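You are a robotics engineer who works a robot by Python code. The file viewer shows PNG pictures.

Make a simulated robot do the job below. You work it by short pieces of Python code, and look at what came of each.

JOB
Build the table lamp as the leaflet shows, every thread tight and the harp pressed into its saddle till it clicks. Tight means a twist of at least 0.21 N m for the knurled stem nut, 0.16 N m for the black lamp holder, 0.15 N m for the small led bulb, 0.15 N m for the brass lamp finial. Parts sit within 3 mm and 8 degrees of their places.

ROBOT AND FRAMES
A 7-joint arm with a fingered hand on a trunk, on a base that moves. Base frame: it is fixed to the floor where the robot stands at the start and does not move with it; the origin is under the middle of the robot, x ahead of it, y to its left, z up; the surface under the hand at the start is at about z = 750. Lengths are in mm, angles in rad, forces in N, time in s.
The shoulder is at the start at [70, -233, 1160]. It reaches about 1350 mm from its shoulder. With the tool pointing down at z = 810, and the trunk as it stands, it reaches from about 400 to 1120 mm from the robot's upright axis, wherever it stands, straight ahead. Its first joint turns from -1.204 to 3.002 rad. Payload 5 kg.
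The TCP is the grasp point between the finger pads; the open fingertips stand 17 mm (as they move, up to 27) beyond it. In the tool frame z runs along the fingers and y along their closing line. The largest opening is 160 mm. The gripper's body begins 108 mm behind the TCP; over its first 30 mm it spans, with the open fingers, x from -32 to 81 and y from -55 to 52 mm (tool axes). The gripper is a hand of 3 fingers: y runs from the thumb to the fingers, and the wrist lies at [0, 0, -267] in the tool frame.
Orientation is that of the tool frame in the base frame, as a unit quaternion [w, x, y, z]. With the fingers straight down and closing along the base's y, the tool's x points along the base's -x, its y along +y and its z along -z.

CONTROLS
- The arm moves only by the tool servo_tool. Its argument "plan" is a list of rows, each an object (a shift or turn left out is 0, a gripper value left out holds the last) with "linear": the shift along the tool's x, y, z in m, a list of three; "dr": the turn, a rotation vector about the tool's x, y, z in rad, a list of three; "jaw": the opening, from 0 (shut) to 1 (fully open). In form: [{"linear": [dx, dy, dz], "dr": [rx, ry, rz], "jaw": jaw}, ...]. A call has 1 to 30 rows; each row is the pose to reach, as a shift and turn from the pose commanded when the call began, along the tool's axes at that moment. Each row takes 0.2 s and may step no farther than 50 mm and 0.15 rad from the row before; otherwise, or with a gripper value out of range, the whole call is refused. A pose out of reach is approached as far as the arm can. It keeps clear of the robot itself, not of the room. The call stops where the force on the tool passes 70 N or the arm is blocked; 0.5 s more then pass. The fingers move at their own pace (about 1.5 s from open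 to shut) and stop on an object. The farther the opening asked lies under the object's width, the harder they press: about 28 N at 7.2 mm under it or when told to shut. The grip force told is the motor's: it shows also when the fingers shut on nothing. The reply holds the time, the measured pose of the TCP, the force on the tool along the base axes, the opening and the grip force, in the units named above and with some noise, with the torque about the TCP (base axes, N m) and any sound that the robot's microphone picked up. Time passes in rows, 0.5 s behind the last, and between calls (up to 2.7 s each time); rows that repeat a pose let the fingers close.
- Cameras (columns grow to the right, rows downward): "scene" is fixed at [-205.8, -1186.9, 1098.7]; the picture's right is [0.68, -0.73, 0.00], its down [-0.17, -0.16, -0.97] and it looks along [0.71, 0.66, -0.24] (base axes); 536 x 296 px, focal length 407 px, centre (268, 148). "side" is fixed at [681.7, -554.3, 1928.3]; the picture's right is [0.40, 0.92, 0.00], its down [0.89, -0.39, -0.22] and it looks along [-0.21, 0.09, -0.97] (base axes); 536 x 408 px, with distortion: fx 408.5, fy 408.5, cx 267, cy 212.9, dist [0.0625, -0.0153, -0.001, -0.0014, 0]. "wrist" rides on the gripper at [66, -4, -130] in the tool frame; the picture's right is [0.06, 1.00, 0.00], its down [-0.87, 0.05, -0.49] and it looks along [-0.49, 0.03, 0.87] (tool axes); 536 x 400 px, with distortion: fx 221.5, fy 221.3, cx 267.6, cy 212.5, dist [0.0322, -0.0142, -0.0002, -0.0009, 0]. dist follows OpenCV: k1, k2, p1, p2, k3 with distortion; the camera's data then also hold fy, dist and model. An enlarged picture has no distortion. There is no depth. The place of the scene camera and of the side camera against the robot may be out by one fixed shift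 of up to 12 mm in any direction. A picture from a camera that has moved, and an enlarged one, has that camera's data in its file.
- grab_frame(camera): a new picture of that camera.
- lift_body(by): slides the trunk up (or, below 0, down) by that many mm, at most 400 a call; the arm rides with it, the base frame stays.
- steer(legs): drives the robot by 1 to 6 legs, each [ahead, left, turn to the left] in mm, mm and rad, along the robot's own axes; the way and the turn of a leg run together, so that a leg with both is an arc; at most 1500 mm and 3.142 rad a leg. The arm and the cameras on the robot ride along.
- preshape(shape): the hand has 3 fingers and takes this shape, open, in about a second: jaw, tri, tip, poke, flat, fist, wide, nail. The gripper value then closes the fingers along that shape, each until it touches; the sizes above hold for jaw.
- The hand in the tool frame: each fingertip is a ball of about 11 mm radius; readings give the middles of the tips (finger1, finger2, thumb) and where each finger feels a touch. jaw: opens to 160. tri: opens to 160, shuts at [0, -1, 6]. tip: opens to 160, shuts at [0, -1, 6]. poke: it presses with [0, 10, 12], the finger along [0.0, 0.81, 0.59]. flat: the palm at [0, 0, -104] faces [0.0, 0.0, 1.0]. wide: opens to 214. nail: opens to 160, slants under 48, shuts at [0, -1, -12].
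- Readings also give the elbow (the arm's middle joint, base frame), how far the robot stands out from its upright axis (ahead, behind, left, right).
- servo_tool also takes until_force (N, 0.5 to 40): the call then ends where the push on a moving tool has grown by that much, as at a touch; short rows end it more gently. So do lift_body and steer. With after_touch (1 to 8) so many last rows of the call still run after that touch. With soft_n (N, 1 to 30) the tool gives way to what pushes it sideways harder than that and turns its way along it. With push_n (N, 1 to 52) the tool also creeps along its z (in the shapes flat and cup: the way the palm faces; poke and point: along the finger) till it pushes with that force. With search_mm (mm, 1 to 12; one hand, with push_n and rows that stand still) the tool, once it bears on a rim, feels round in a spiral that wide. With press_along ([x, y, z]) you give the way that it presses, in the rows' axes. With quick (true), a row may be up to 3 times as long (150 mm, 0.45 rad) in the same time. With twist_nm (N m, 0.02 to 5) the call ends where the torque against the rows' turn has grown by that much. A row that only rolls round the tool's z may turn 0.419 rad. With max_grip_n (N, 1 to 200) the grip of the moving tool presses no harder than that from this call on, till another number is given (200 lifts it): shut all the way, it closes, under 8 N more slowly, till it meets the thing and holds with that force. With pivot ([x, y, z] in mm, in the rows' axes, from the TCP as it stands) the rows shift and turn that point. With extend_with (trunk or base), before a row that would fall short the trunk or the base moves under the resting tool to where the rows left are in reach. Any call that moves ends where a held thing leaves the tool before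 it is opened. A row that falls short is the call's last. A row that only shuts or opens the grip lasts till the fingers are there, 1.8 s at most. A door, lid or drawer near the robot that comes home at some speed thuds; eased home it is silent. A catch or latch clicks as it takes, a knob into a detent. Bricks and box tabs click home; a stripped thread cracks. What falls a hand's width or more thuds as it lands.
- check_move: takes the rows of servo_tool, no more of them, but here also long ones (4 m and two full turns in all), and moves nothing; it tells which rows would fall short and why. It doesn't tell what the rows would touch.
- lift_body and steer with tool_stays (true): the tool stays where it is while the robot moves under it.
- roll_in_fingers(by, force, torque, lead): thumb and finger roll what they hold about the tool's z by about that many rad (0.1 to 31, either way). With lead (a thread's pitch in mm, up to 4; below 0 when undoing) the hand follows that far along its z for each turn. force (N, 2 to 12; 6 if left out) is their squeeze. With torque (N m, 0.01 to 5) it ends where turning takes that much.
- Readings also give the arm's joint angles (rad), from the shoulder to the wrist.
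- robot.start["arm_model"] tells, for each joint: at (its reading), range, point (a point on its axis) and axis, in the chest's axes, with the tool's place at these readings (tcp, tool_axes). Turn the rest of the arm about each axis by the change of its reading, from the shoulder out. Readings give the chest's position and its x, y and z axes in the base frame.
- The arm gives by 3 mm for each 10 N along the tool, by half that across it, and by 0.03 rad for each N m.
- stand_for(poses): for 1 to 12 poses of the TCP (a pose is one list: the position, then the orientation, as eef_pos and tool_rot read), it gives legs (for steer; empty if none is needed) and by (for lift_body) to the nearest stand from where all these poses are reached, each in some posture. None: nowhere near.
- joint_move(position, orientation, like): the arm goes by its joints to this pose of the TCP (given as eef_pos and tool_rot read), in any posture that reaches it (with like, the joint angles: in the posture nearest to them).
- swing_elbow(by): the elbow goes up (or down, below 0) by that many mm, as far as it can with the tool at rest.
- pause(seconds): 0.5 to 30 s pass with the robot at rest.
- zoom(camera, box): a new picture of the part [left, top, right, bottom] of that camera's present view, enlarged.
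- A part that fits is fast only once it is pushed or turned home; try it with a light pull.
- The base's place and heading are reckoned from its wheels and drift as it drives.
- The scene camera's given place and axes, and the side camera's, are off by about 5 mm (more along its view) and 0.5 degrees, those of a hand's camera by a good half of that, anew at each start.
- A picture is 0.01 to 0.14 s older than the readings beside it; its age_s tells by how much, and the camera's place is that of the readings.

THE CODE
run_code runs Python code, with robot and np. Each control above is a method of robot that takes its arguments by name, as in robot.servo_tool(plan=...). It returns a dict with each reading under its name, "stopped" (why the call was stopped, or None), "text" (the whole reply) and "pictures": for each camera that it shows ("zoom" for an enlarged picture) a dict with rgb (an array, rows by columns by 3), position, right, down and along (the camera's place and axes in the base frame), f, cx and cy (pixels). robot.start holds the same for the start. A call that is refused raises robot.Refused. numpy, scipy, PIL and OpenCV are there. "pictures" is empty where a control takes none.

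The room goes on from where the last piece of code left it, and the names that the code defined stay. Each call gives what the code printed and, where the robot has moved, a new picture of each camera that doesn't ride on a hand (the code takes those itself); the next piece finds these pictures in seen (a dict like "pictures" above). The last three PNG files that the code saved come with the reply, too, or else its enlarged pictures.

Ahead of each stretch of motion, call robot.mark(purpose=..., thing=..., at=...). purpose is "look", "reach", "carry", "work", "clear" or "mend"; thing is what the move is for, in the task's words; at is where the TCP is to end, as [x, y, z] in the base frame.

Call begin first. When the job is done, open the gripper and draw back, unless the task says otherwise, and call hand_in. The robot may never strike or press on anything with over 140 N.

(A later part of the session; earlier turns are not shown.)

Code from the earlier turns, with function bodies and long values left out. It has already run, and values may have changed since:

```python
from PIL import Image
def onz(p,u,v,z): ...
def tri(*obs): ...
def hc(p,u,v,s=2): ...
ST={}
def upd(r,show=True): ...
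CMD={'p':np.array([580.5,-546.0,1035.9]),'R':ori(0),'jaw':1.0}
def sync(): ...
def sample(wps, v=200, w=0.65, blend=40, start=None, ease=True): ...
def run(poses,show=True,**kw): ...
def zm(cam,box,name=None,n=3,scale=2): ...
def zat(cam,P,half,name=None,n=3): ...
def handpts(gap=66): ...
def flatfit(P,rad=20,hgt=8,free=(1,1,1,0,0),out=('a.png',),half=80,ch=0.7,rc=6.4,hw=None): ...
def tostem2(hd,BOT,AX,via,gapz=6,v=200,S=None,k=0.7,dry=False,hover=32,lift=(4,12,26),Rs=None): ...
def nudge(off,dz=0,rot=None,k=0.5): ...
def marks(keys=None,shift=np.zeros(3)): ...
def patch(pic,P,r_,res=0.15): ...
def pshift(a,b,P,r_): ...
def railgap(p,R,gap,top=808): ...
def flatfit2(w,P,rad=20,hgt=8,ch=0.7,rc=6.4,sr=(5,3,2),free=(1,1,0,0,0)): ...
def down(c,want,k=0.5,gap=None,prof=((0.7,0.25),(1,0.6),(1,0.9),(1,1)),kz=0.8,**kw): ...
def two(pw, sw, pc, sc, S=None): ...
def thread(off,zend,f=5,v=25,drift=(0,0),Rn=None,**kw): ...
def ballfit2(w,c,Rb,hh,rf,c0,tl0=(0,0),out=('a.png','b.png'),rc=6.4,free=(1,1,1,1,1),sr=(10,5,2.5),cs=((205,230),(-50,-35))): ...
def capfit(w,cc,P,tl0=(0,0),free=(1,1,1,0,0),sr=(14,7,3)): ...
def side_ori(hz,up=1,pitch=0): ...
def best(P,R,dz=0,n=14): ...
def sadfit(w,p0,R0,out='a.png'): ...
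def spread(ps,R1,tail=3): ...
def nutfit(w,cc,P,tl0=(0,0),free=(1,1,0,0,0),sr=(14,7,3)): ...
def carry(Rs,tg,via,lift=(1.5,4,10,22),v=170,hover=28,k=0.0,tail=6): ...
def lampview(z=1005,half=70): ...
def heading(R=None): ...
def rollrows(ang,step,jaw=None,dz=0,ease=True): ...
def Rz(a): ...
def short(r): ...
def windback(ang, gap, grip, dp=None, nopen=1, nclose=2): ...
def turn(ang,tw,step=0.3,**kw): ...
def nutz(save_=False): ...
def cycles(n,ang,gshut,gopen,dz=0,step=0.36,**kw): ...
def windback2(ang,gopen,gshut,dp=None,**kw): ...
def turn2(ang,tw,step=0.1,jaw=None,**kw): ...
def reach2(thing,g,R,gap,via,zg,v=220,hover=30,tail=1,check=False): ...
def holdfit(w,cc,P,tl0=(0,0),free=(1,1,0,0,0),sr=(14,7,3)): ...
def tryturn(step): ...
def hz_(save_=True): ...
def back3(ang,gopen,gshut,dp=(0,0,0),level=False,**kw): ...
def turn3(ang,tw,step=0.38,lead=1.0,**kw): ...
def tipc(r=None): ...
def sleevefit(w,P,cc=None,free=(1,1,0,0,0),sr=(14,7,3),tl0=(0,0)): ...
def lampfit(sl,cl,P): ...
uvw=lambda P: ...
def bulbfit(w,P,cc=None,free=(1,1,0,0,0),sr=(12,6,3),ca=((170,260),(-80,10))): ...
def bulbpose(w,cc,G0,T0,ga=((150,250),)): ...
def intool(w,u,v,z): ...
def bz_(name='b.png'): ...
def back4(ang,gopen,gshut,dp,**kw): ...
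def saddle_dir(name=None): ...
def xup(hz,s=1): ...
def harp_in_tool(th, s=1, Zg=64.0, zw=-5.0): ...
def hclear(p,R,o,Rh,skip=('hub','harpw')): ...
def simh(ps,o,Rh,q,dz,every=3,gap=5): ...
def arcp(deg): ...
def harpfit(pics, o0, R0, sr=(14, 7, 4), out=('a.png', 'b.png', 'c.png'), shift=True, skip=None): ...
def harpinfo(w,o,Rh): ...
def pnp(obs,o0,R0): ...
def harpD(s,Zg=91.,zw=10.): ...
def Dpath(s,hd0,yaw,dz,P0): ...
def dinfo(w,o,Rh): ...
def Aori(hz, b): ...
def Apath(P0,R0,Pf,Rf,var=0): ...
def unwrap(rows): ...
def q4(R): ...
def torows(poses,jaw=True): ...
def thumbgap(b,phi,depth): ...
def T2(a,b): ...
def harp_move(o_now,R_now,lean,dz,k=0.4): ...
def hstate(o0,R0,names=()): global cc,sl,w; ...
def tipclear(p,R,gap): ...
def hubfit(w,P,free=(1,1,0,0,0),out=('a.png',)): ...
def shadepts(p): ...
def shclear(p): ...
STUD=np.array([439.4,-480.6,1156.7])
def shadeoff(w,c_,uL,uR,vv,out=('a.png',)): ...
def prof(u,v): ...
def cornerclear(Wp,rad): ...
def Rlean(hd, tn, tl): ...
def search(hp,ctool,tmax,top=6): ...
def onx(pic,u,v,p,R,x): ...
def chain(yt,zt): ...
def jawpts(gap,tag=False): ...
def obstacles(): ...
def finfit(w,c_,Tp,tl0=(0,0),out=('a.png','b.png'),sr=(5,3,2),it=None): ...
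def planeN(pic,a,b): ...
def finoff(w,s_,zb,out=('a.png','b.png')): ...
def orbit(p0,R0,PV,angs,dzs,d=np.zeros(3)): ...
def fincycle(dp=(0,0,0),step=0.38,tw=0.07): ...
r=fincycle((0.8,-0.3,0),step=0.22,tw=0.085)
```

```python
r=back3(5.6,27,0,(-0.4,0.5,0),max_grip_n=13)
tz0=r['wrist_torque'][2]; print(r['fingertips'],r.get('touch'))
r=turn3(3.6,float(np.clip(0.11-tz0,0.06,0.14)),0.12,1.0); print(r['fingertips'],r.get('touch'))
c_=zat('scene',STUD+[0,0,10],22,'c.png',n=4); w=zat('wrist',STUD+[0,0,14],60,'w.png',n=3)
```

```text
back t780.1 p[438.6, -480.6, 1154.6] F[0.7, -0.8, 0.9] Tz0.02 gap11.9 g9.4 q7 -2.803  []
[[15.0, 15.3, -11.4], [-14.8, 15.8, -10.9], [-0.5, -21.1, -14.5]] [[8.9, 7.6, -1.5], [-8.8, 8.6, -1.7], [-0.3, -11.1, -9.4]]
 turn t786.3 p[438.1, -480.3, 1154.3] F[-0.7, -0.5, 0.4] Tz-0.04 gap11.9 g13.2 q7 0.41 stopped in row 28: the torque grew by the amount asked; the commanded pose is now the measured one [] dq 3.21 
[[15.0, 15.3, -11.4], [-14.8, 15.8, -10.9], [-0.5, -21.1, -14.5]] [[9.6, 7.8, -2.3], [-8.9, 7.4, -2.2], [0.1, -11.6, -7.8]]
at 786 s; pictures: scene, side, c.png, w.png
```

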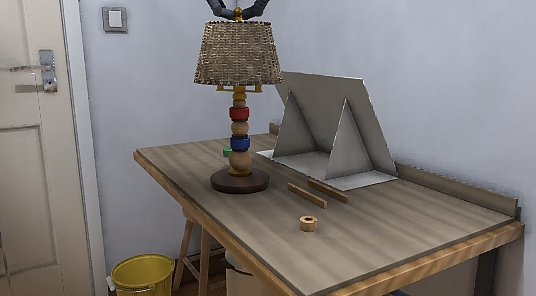

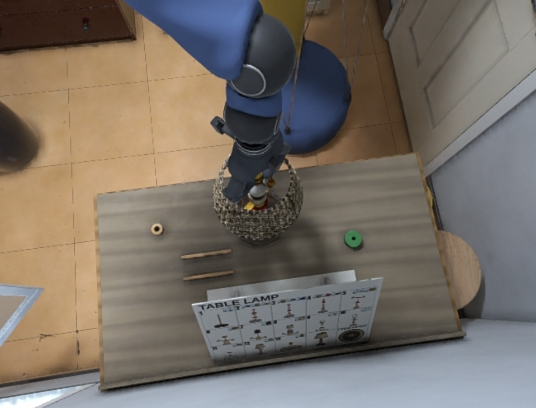

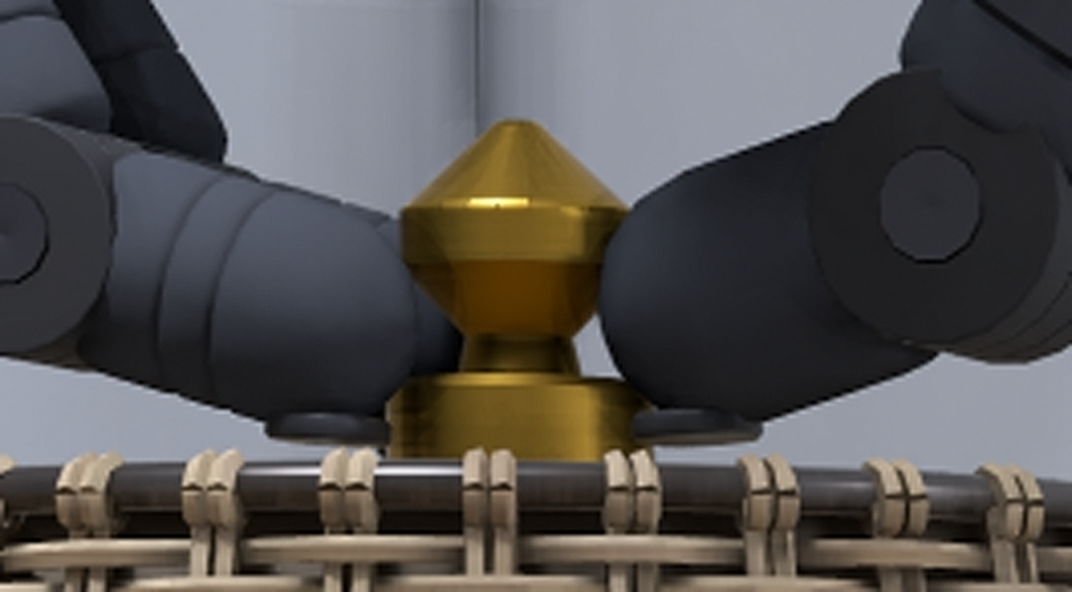

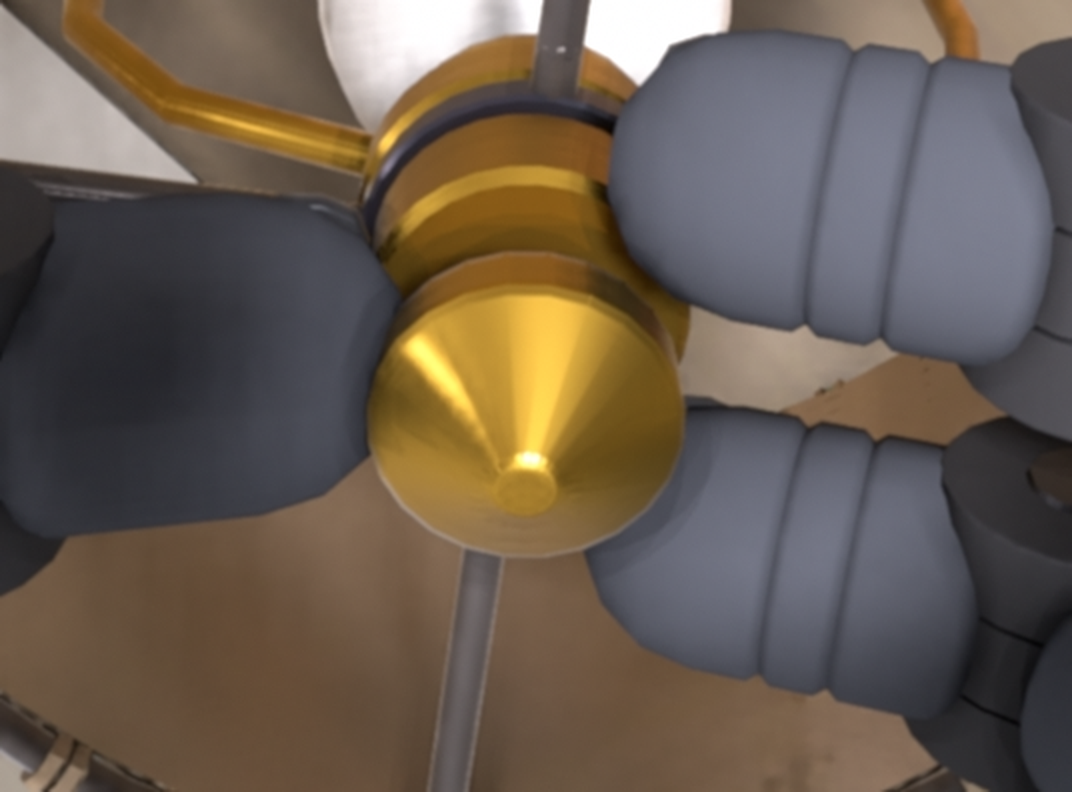

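```python
p0,R0=CMD['p'].copy(),CMD['R']
rows=[{'jaw':0.0}]+rollrows(0.12,0.02); rows+=[dict(rows[-1])]*2
r=upd(robot.servo_tool(plan=rows,twist_nm=0.28,max_grip_n=23),False); print(short(r),r.get('heard'),r['wrist_torque'],r.get('touch'))
if r['stopped']: sync()
else: CMD['R']=R0@Rz(0.12)
c_=zat('scene',STUD+[0,0,10],22,'c.png',n=4); w=zat('wrist',STUD+[0,0,14],60,'w.png',n=3)
```

```text
t789.0 p[438.1, -480.3, 1153.9] F[0.9, 2.9, 2.8] Tz0.14 gap11.7 g22.9 q7 0.518  [] None [0.0, -0.03, 0.14] [[9.4, 8.0, -2.8], [-8.9, 7.9, -1.6], [0.0, -13.5, -6.7]]
at 789 s; pictures: scene, side, c.png, w.png
```

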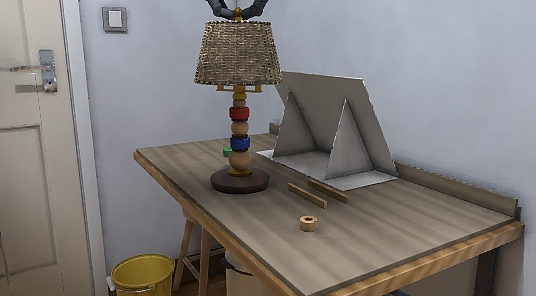

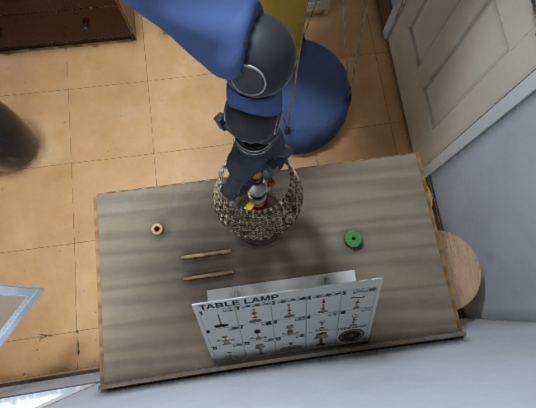

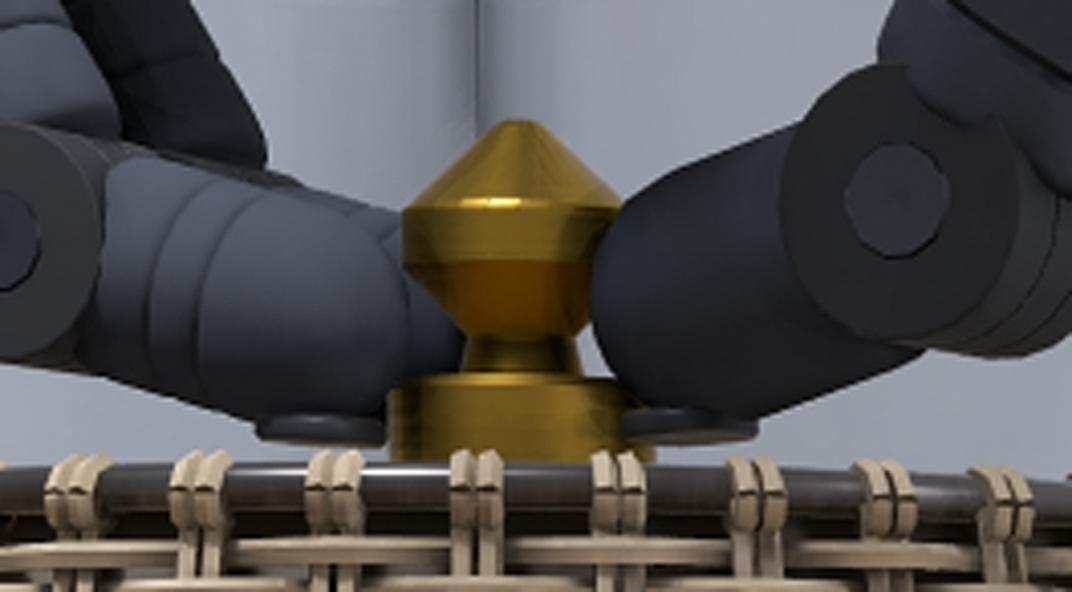

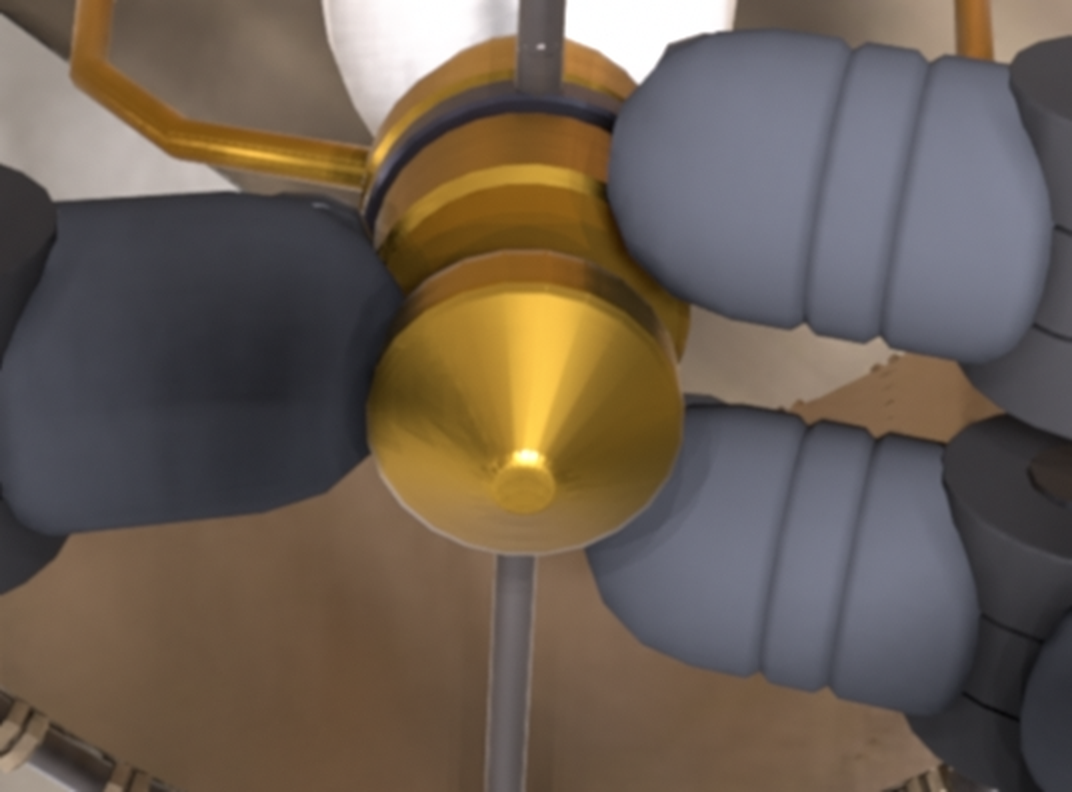

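```python
R0=CMD['R']; b0=zat('scene',[439,-480,790],45,None,n=3)
rows=rollrows(0.12,0.02); rows+=[dict(rows[-1])]*2
r=upd(robot.servo_tool(plan=rows,twist_nm=0.11),False); print(short(r),r.get('heard'),r['wrist_torque'],r.get('touch'))
if r['stopped']: sync()
else: CMD['R']=R0@Rz(0.12)
c_=zat('scene',STUD+[0,0,10],22,'c.png',n=4); w=zat('wrist',STUD+[0,0,14],60,'w.png',n=3)
```

```text
t790.7 p[438.3, -480.0, 1153.9] F[-1.3, 2.0, 1.8] Tz0.18 gap11.7 g23.6 q7 0.641  [] None [0.0, -0.03, 0.18] [[8.0, 7.6, -1.9], [-8.0, 7.8, -2.1], [0.5, -13.3, -6.5]]
at 791 s; pictures: scene, side, c.png, w.png
```

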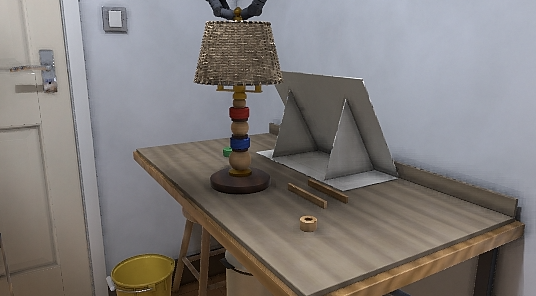

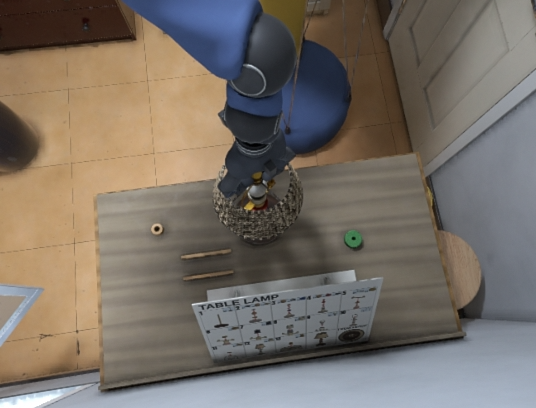

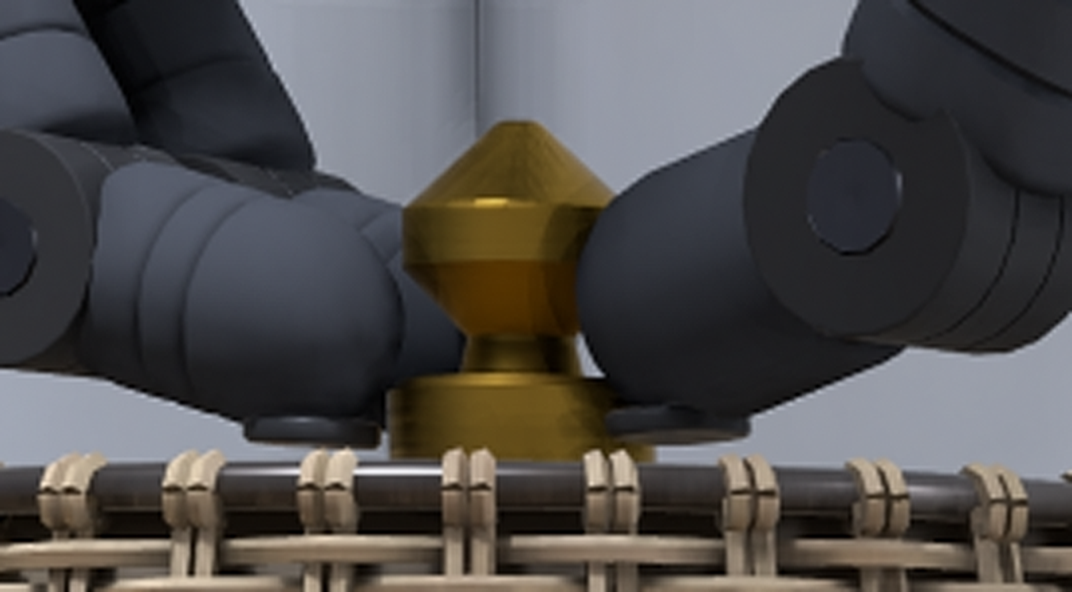

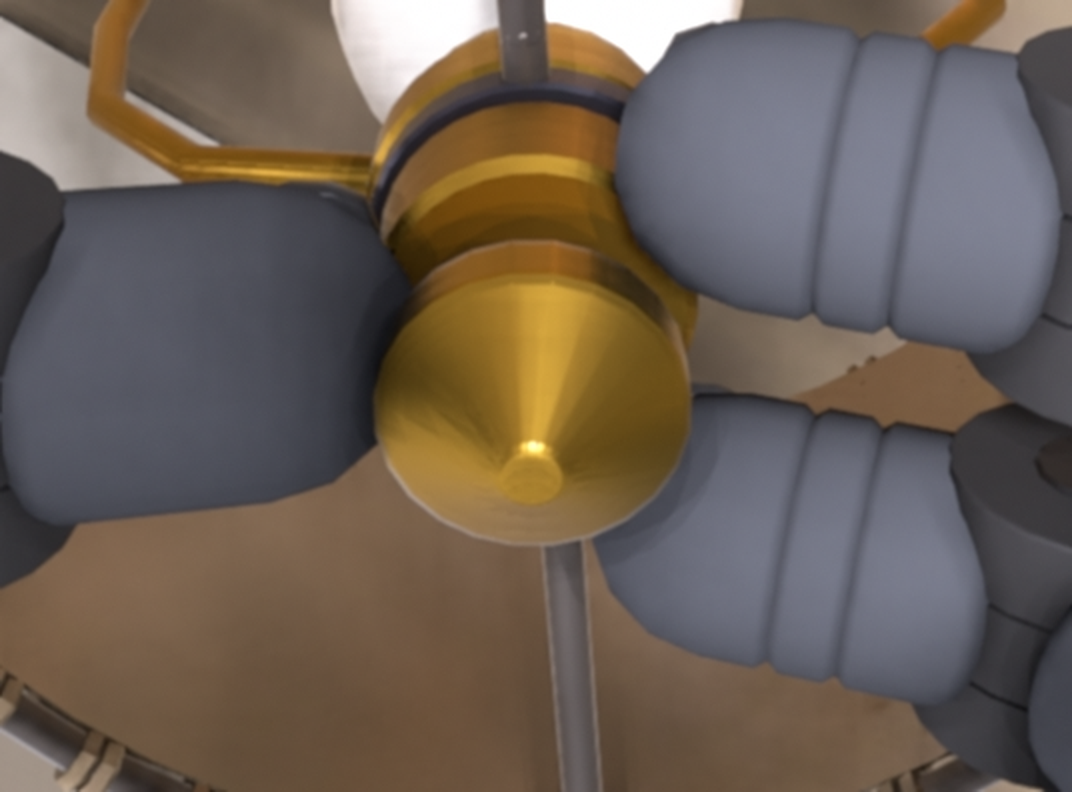

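```python
R0=CMD['R']
rows=rollrows(0.12,0.02); rows+=[dict(rows[-1])]*2
r=upd(robot.servo_tool(plan=rows,twist_nm=0.10),False); print(short(r),r.get('heard'),r['wrist_torque'],r.get('touch'))
if r['stopped']: sync()
else: CMD['R']=R0@Rz(0.12)
c_=zat('scene',STUD+[0,0,10],22,'c.png',n=4); w=zat('wrist',STUD+[0,0,14],60,'w.png',n=3); b1=zat('scene',[439,-480,790],45,None,n=3)
Image.fromarray(np.concatenate([b0['rgb'],b1['rgb']],0).astype(np.uint8)).resize((804,888)).save('a.png')
```

```text
t792.8 p[438.4, -480.0, 1154.0] F[-1.5, 0.5, 0.4] Tz0.22 gap11.4 g22.5 q7 0.764  [] None [0.02, 0.01, 0.22] [[8.7, 8.0, -1.6], [-9.4, 8.9, -1.9], [0.1, -12.6, -5.7]]
at 793 s; pictures: scene, side, c.png, w.png, a.png
```

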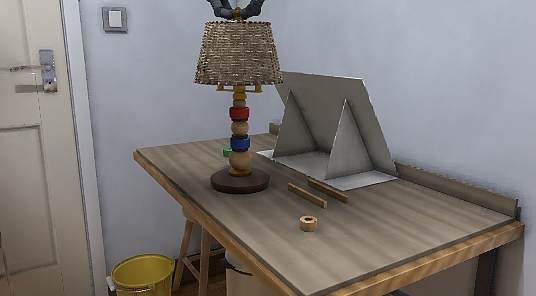

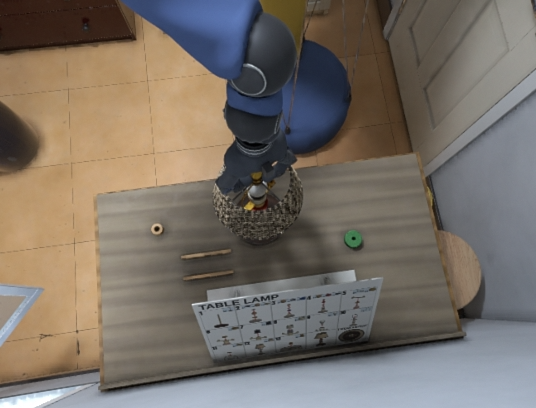

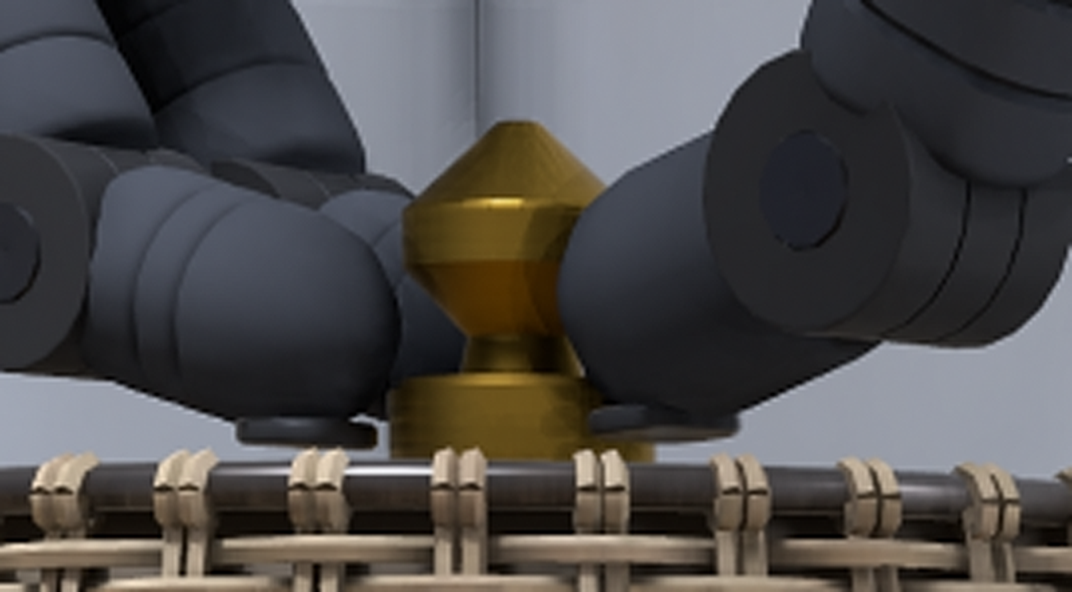

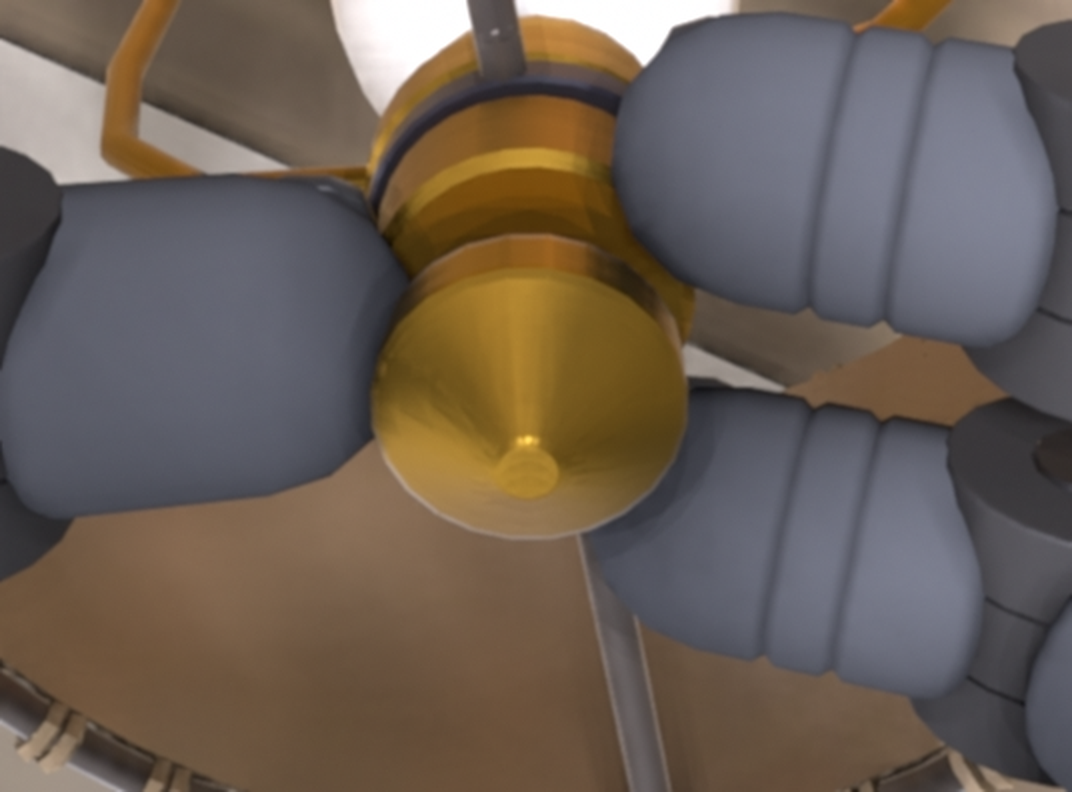

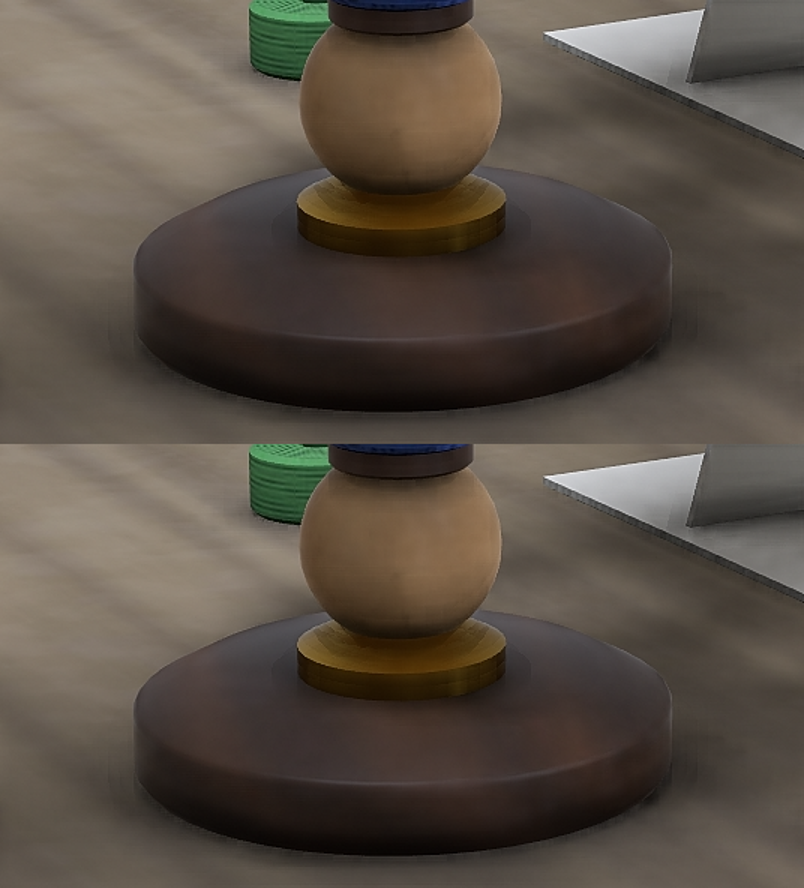

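```python
p0,R0=CMD['p'].copy(),CMD['R']; END=np.array([400,-590,1290.])
ps=[(p0,R0,34/160),(p0+[0,0,8],R0,38/160),(p0+[0,0,28],R0,42/160),(p0+[0,0,52],R0,48/160)]
ps+=sample([(p0+[0,0,90],None,90),(END,None,160)],v=180,blend=40,start=ps[-1])+[(END,R0,1.0)]
print(robot.check_move(plan=torows(ps,False))['text'].split('\n')[0])
robot.mark(purpose='clear',thing='brass lamp finial',at=[float(a) for a in END])
r=run(ps)
c_=zm('scene',[130,0,350,200],'c.png',n=4); s_=zat('side',STUD-[0,0,30],55,'a.png',n=4); w=zat('wrist',STUD-[0,0,30],130,'w.png',n=3)
```

```text
every row is in reach
clock: 796.5 | eef_pos: [399.0, -591.1, 1289.6] | tool_rot: [0.001, -0.061, 0.998, -0.003] | force: [0.4, 0.1, 0.3] | wrist_torque: [0.0, 0.0, 0.01] | finger_gap: 159.7 | gripper_force: 0.0 | fingertips: [[14.7, 90.1, 5.7], [-15.2, 90.5, 6.6], [0.1, -90.7, 6.3]] | elbow: [-26.7, -654.4, 1767.6] | joints allow a turn about the tool's z of: [2.443, -3.491]
at 797 s; pictures: scene, side, c.png, a.png, w.png
```

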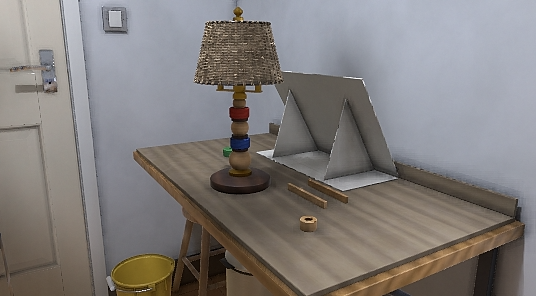

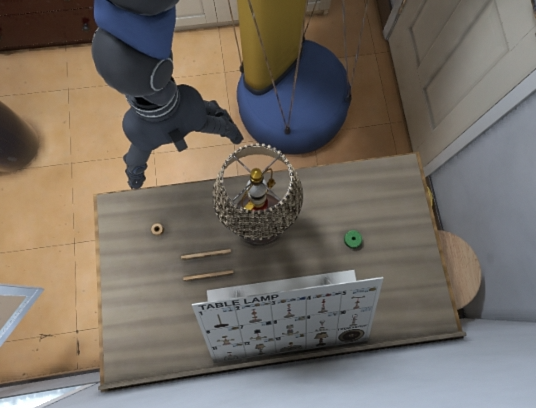

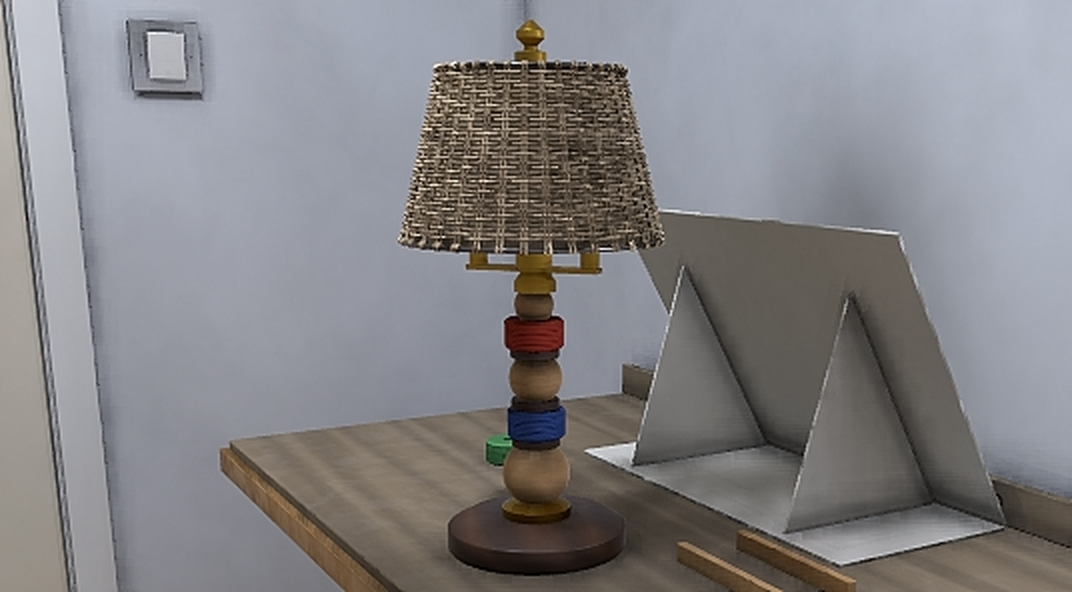

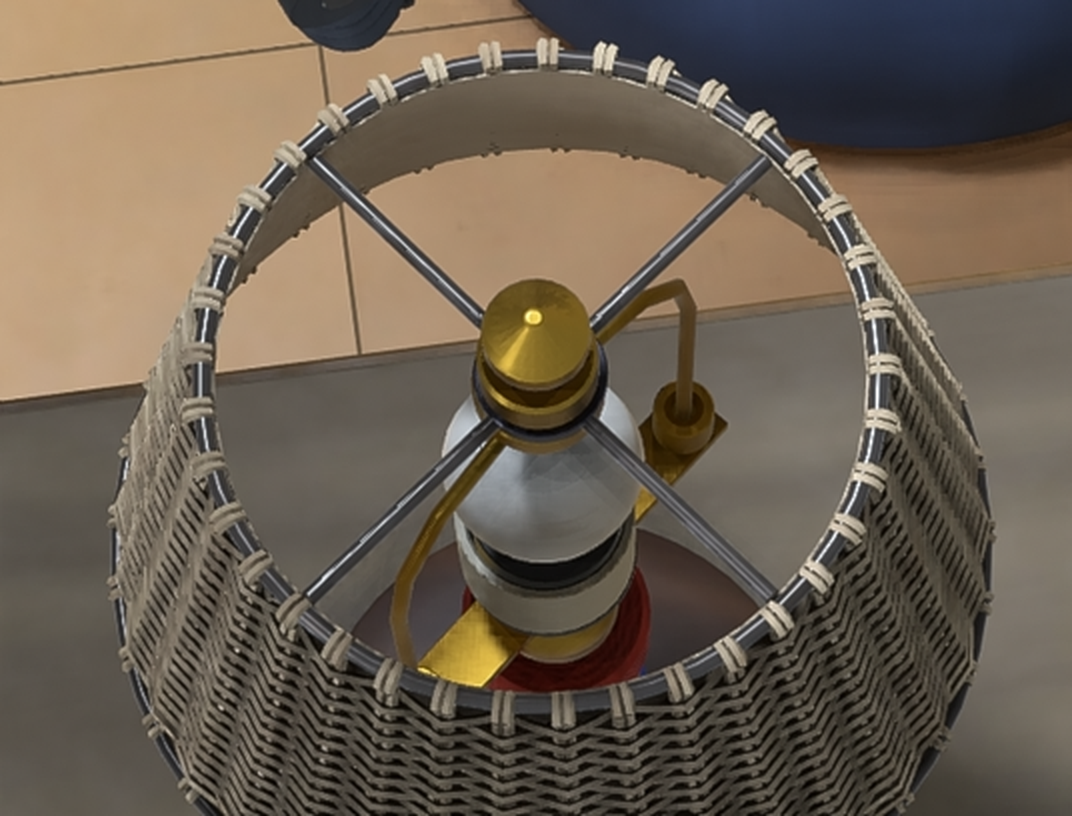

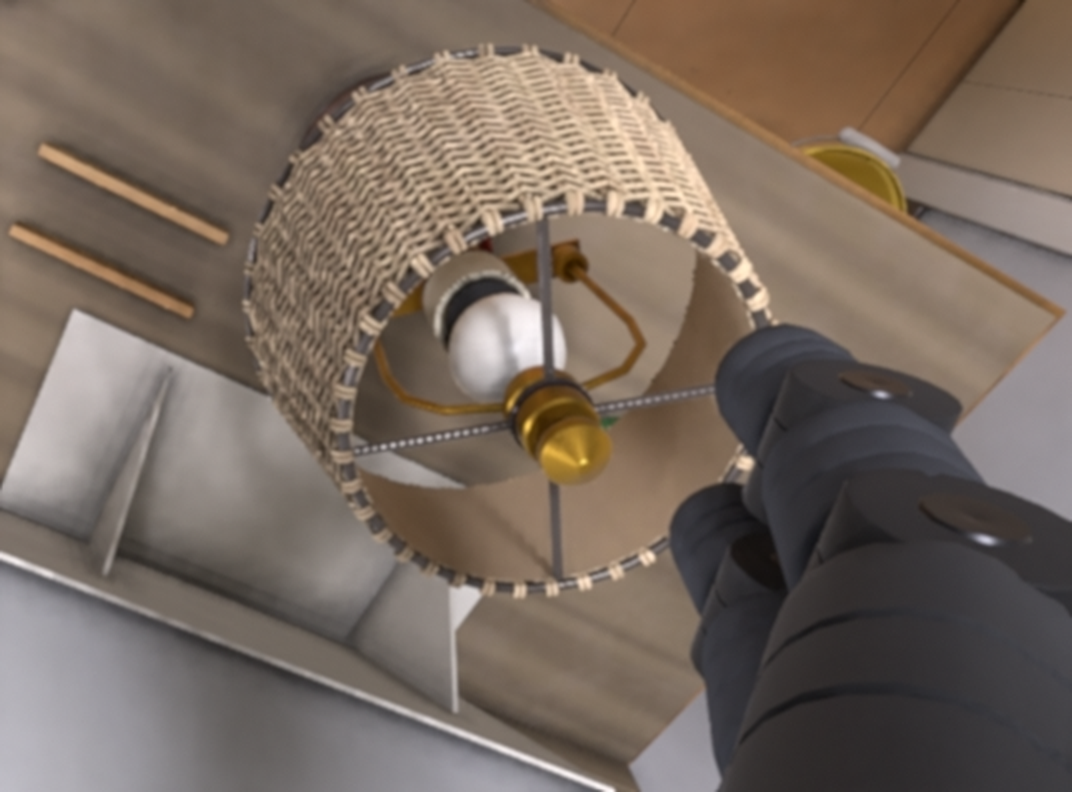

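```python
ang=lambda a,b:np.degrees(np.arctan2(*(b-a)[1::-1])).round(1)
zs_=1146.2
print('spokes',ang(onz(*hc(s_,768,162),zs_),onz(*hc(s_,307,598),zs_)),ang(onz(*hc(s_,315,163),zs_),onz(*hc(s_,775,595),zs_)))
print('harp knees',ang(onz(*hc(w,641,343),1098),onz(*hc(w,388,388),1098)),'upper',ang(onz(*hc(w,624,370),1120),onz(*hc(w,411,403),1120)))
c2_=zat('scene',[439,-480,1003],35,'b.png',n=5)
now=robot.grab_frame(camera='side')['pictures']['side']; st=robot.start['pictures']['side']
Image.fromarray(np.concatenate([st['rgb'],now['rgb']],1).astype(np.uint8)).resize((1608,612)).save('a.png')
c3=zm('scene',[179,0,299,100],'c.png',n=4)
print('finial tip',tri(hc(s_,534,317),hc(c_,530,20)))
```

```text
spokes -68.4 22.3
harp knees -68.1 upper -69.4
finial tip (array([ 438.4010951 , -479.02621457, 1182.33094673]), [np.float64(0.41948172828679214), np.float64(0.4194817282870694)])
at 797 s; pictures: b.png, a.png, c.png
```

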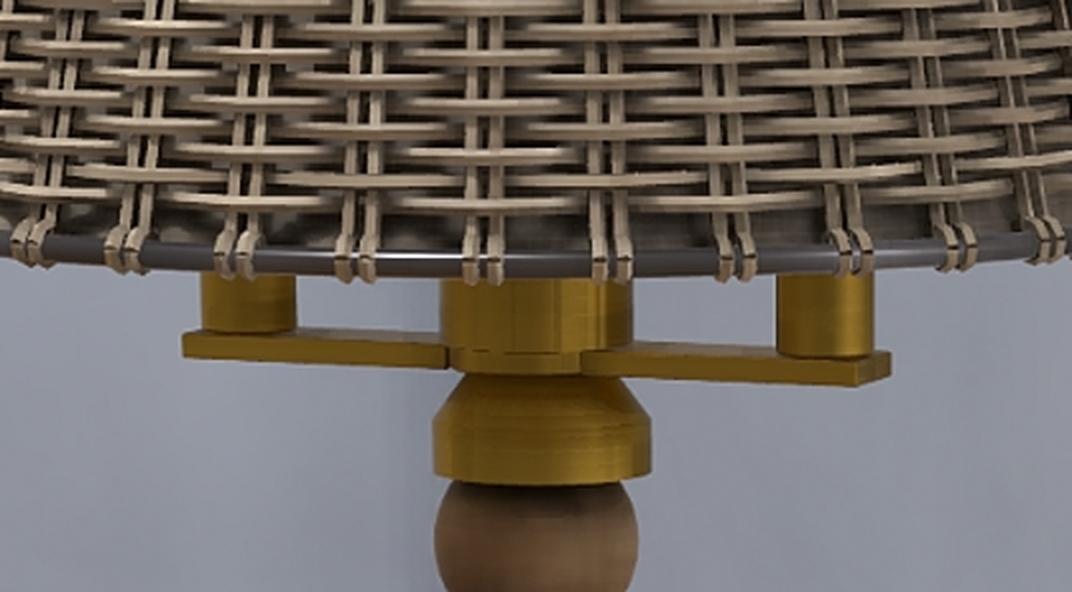

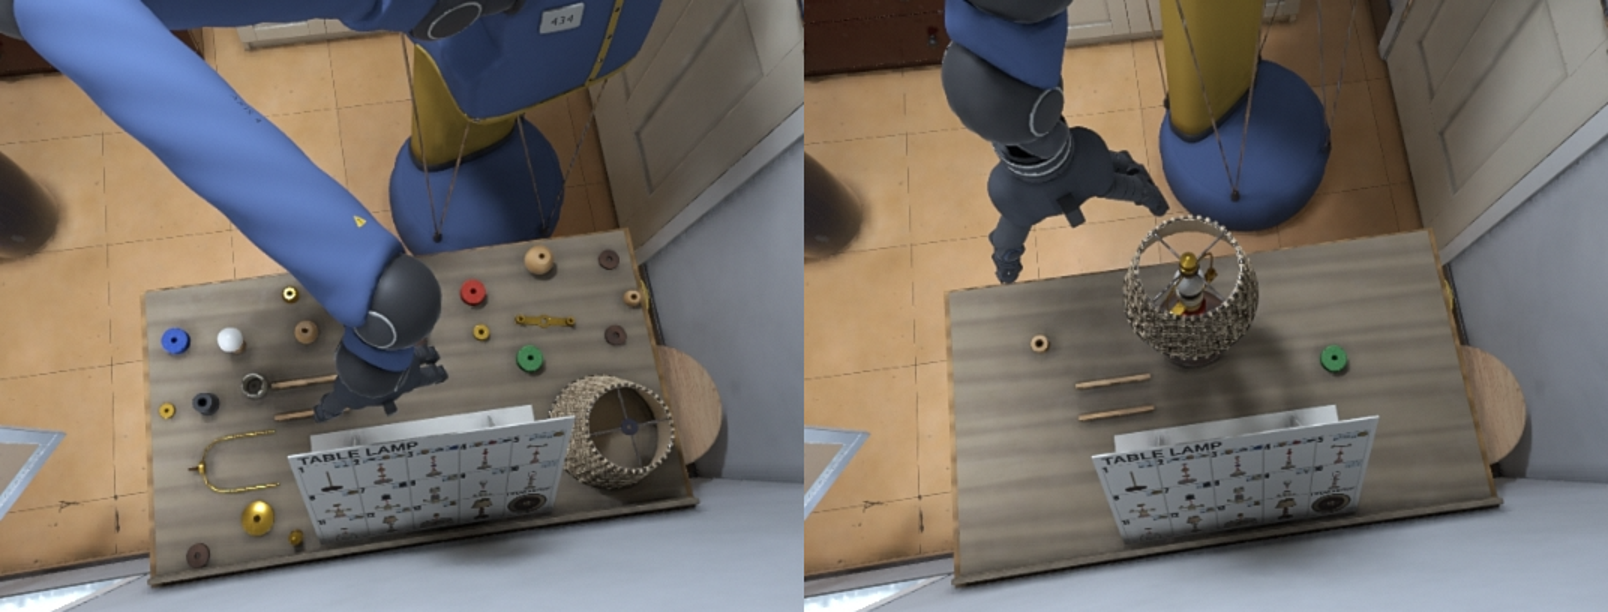

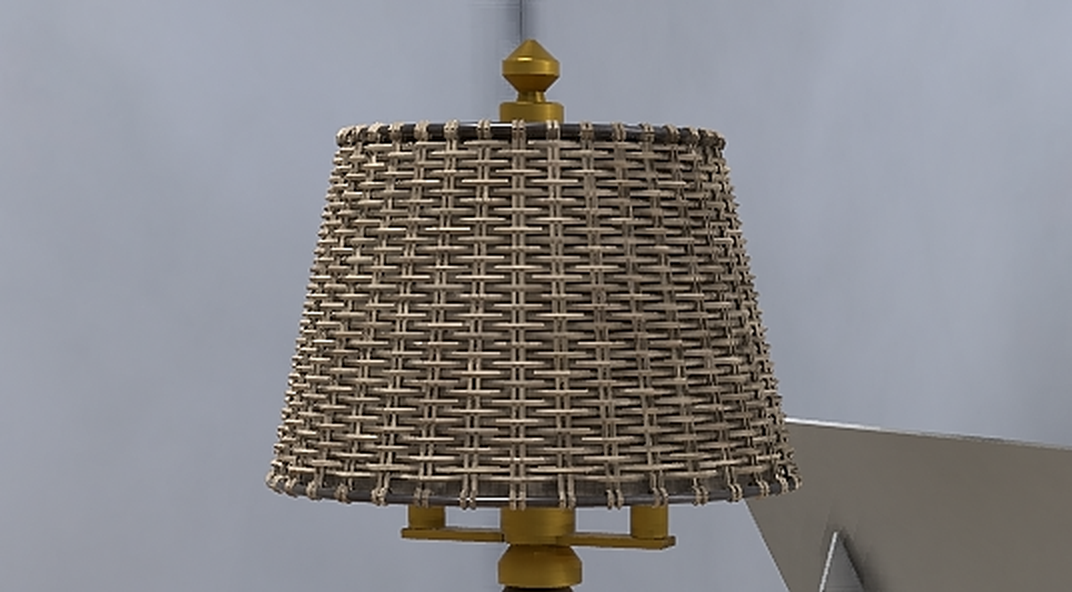

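Request:
hand_in()

```text
Handed in.
```

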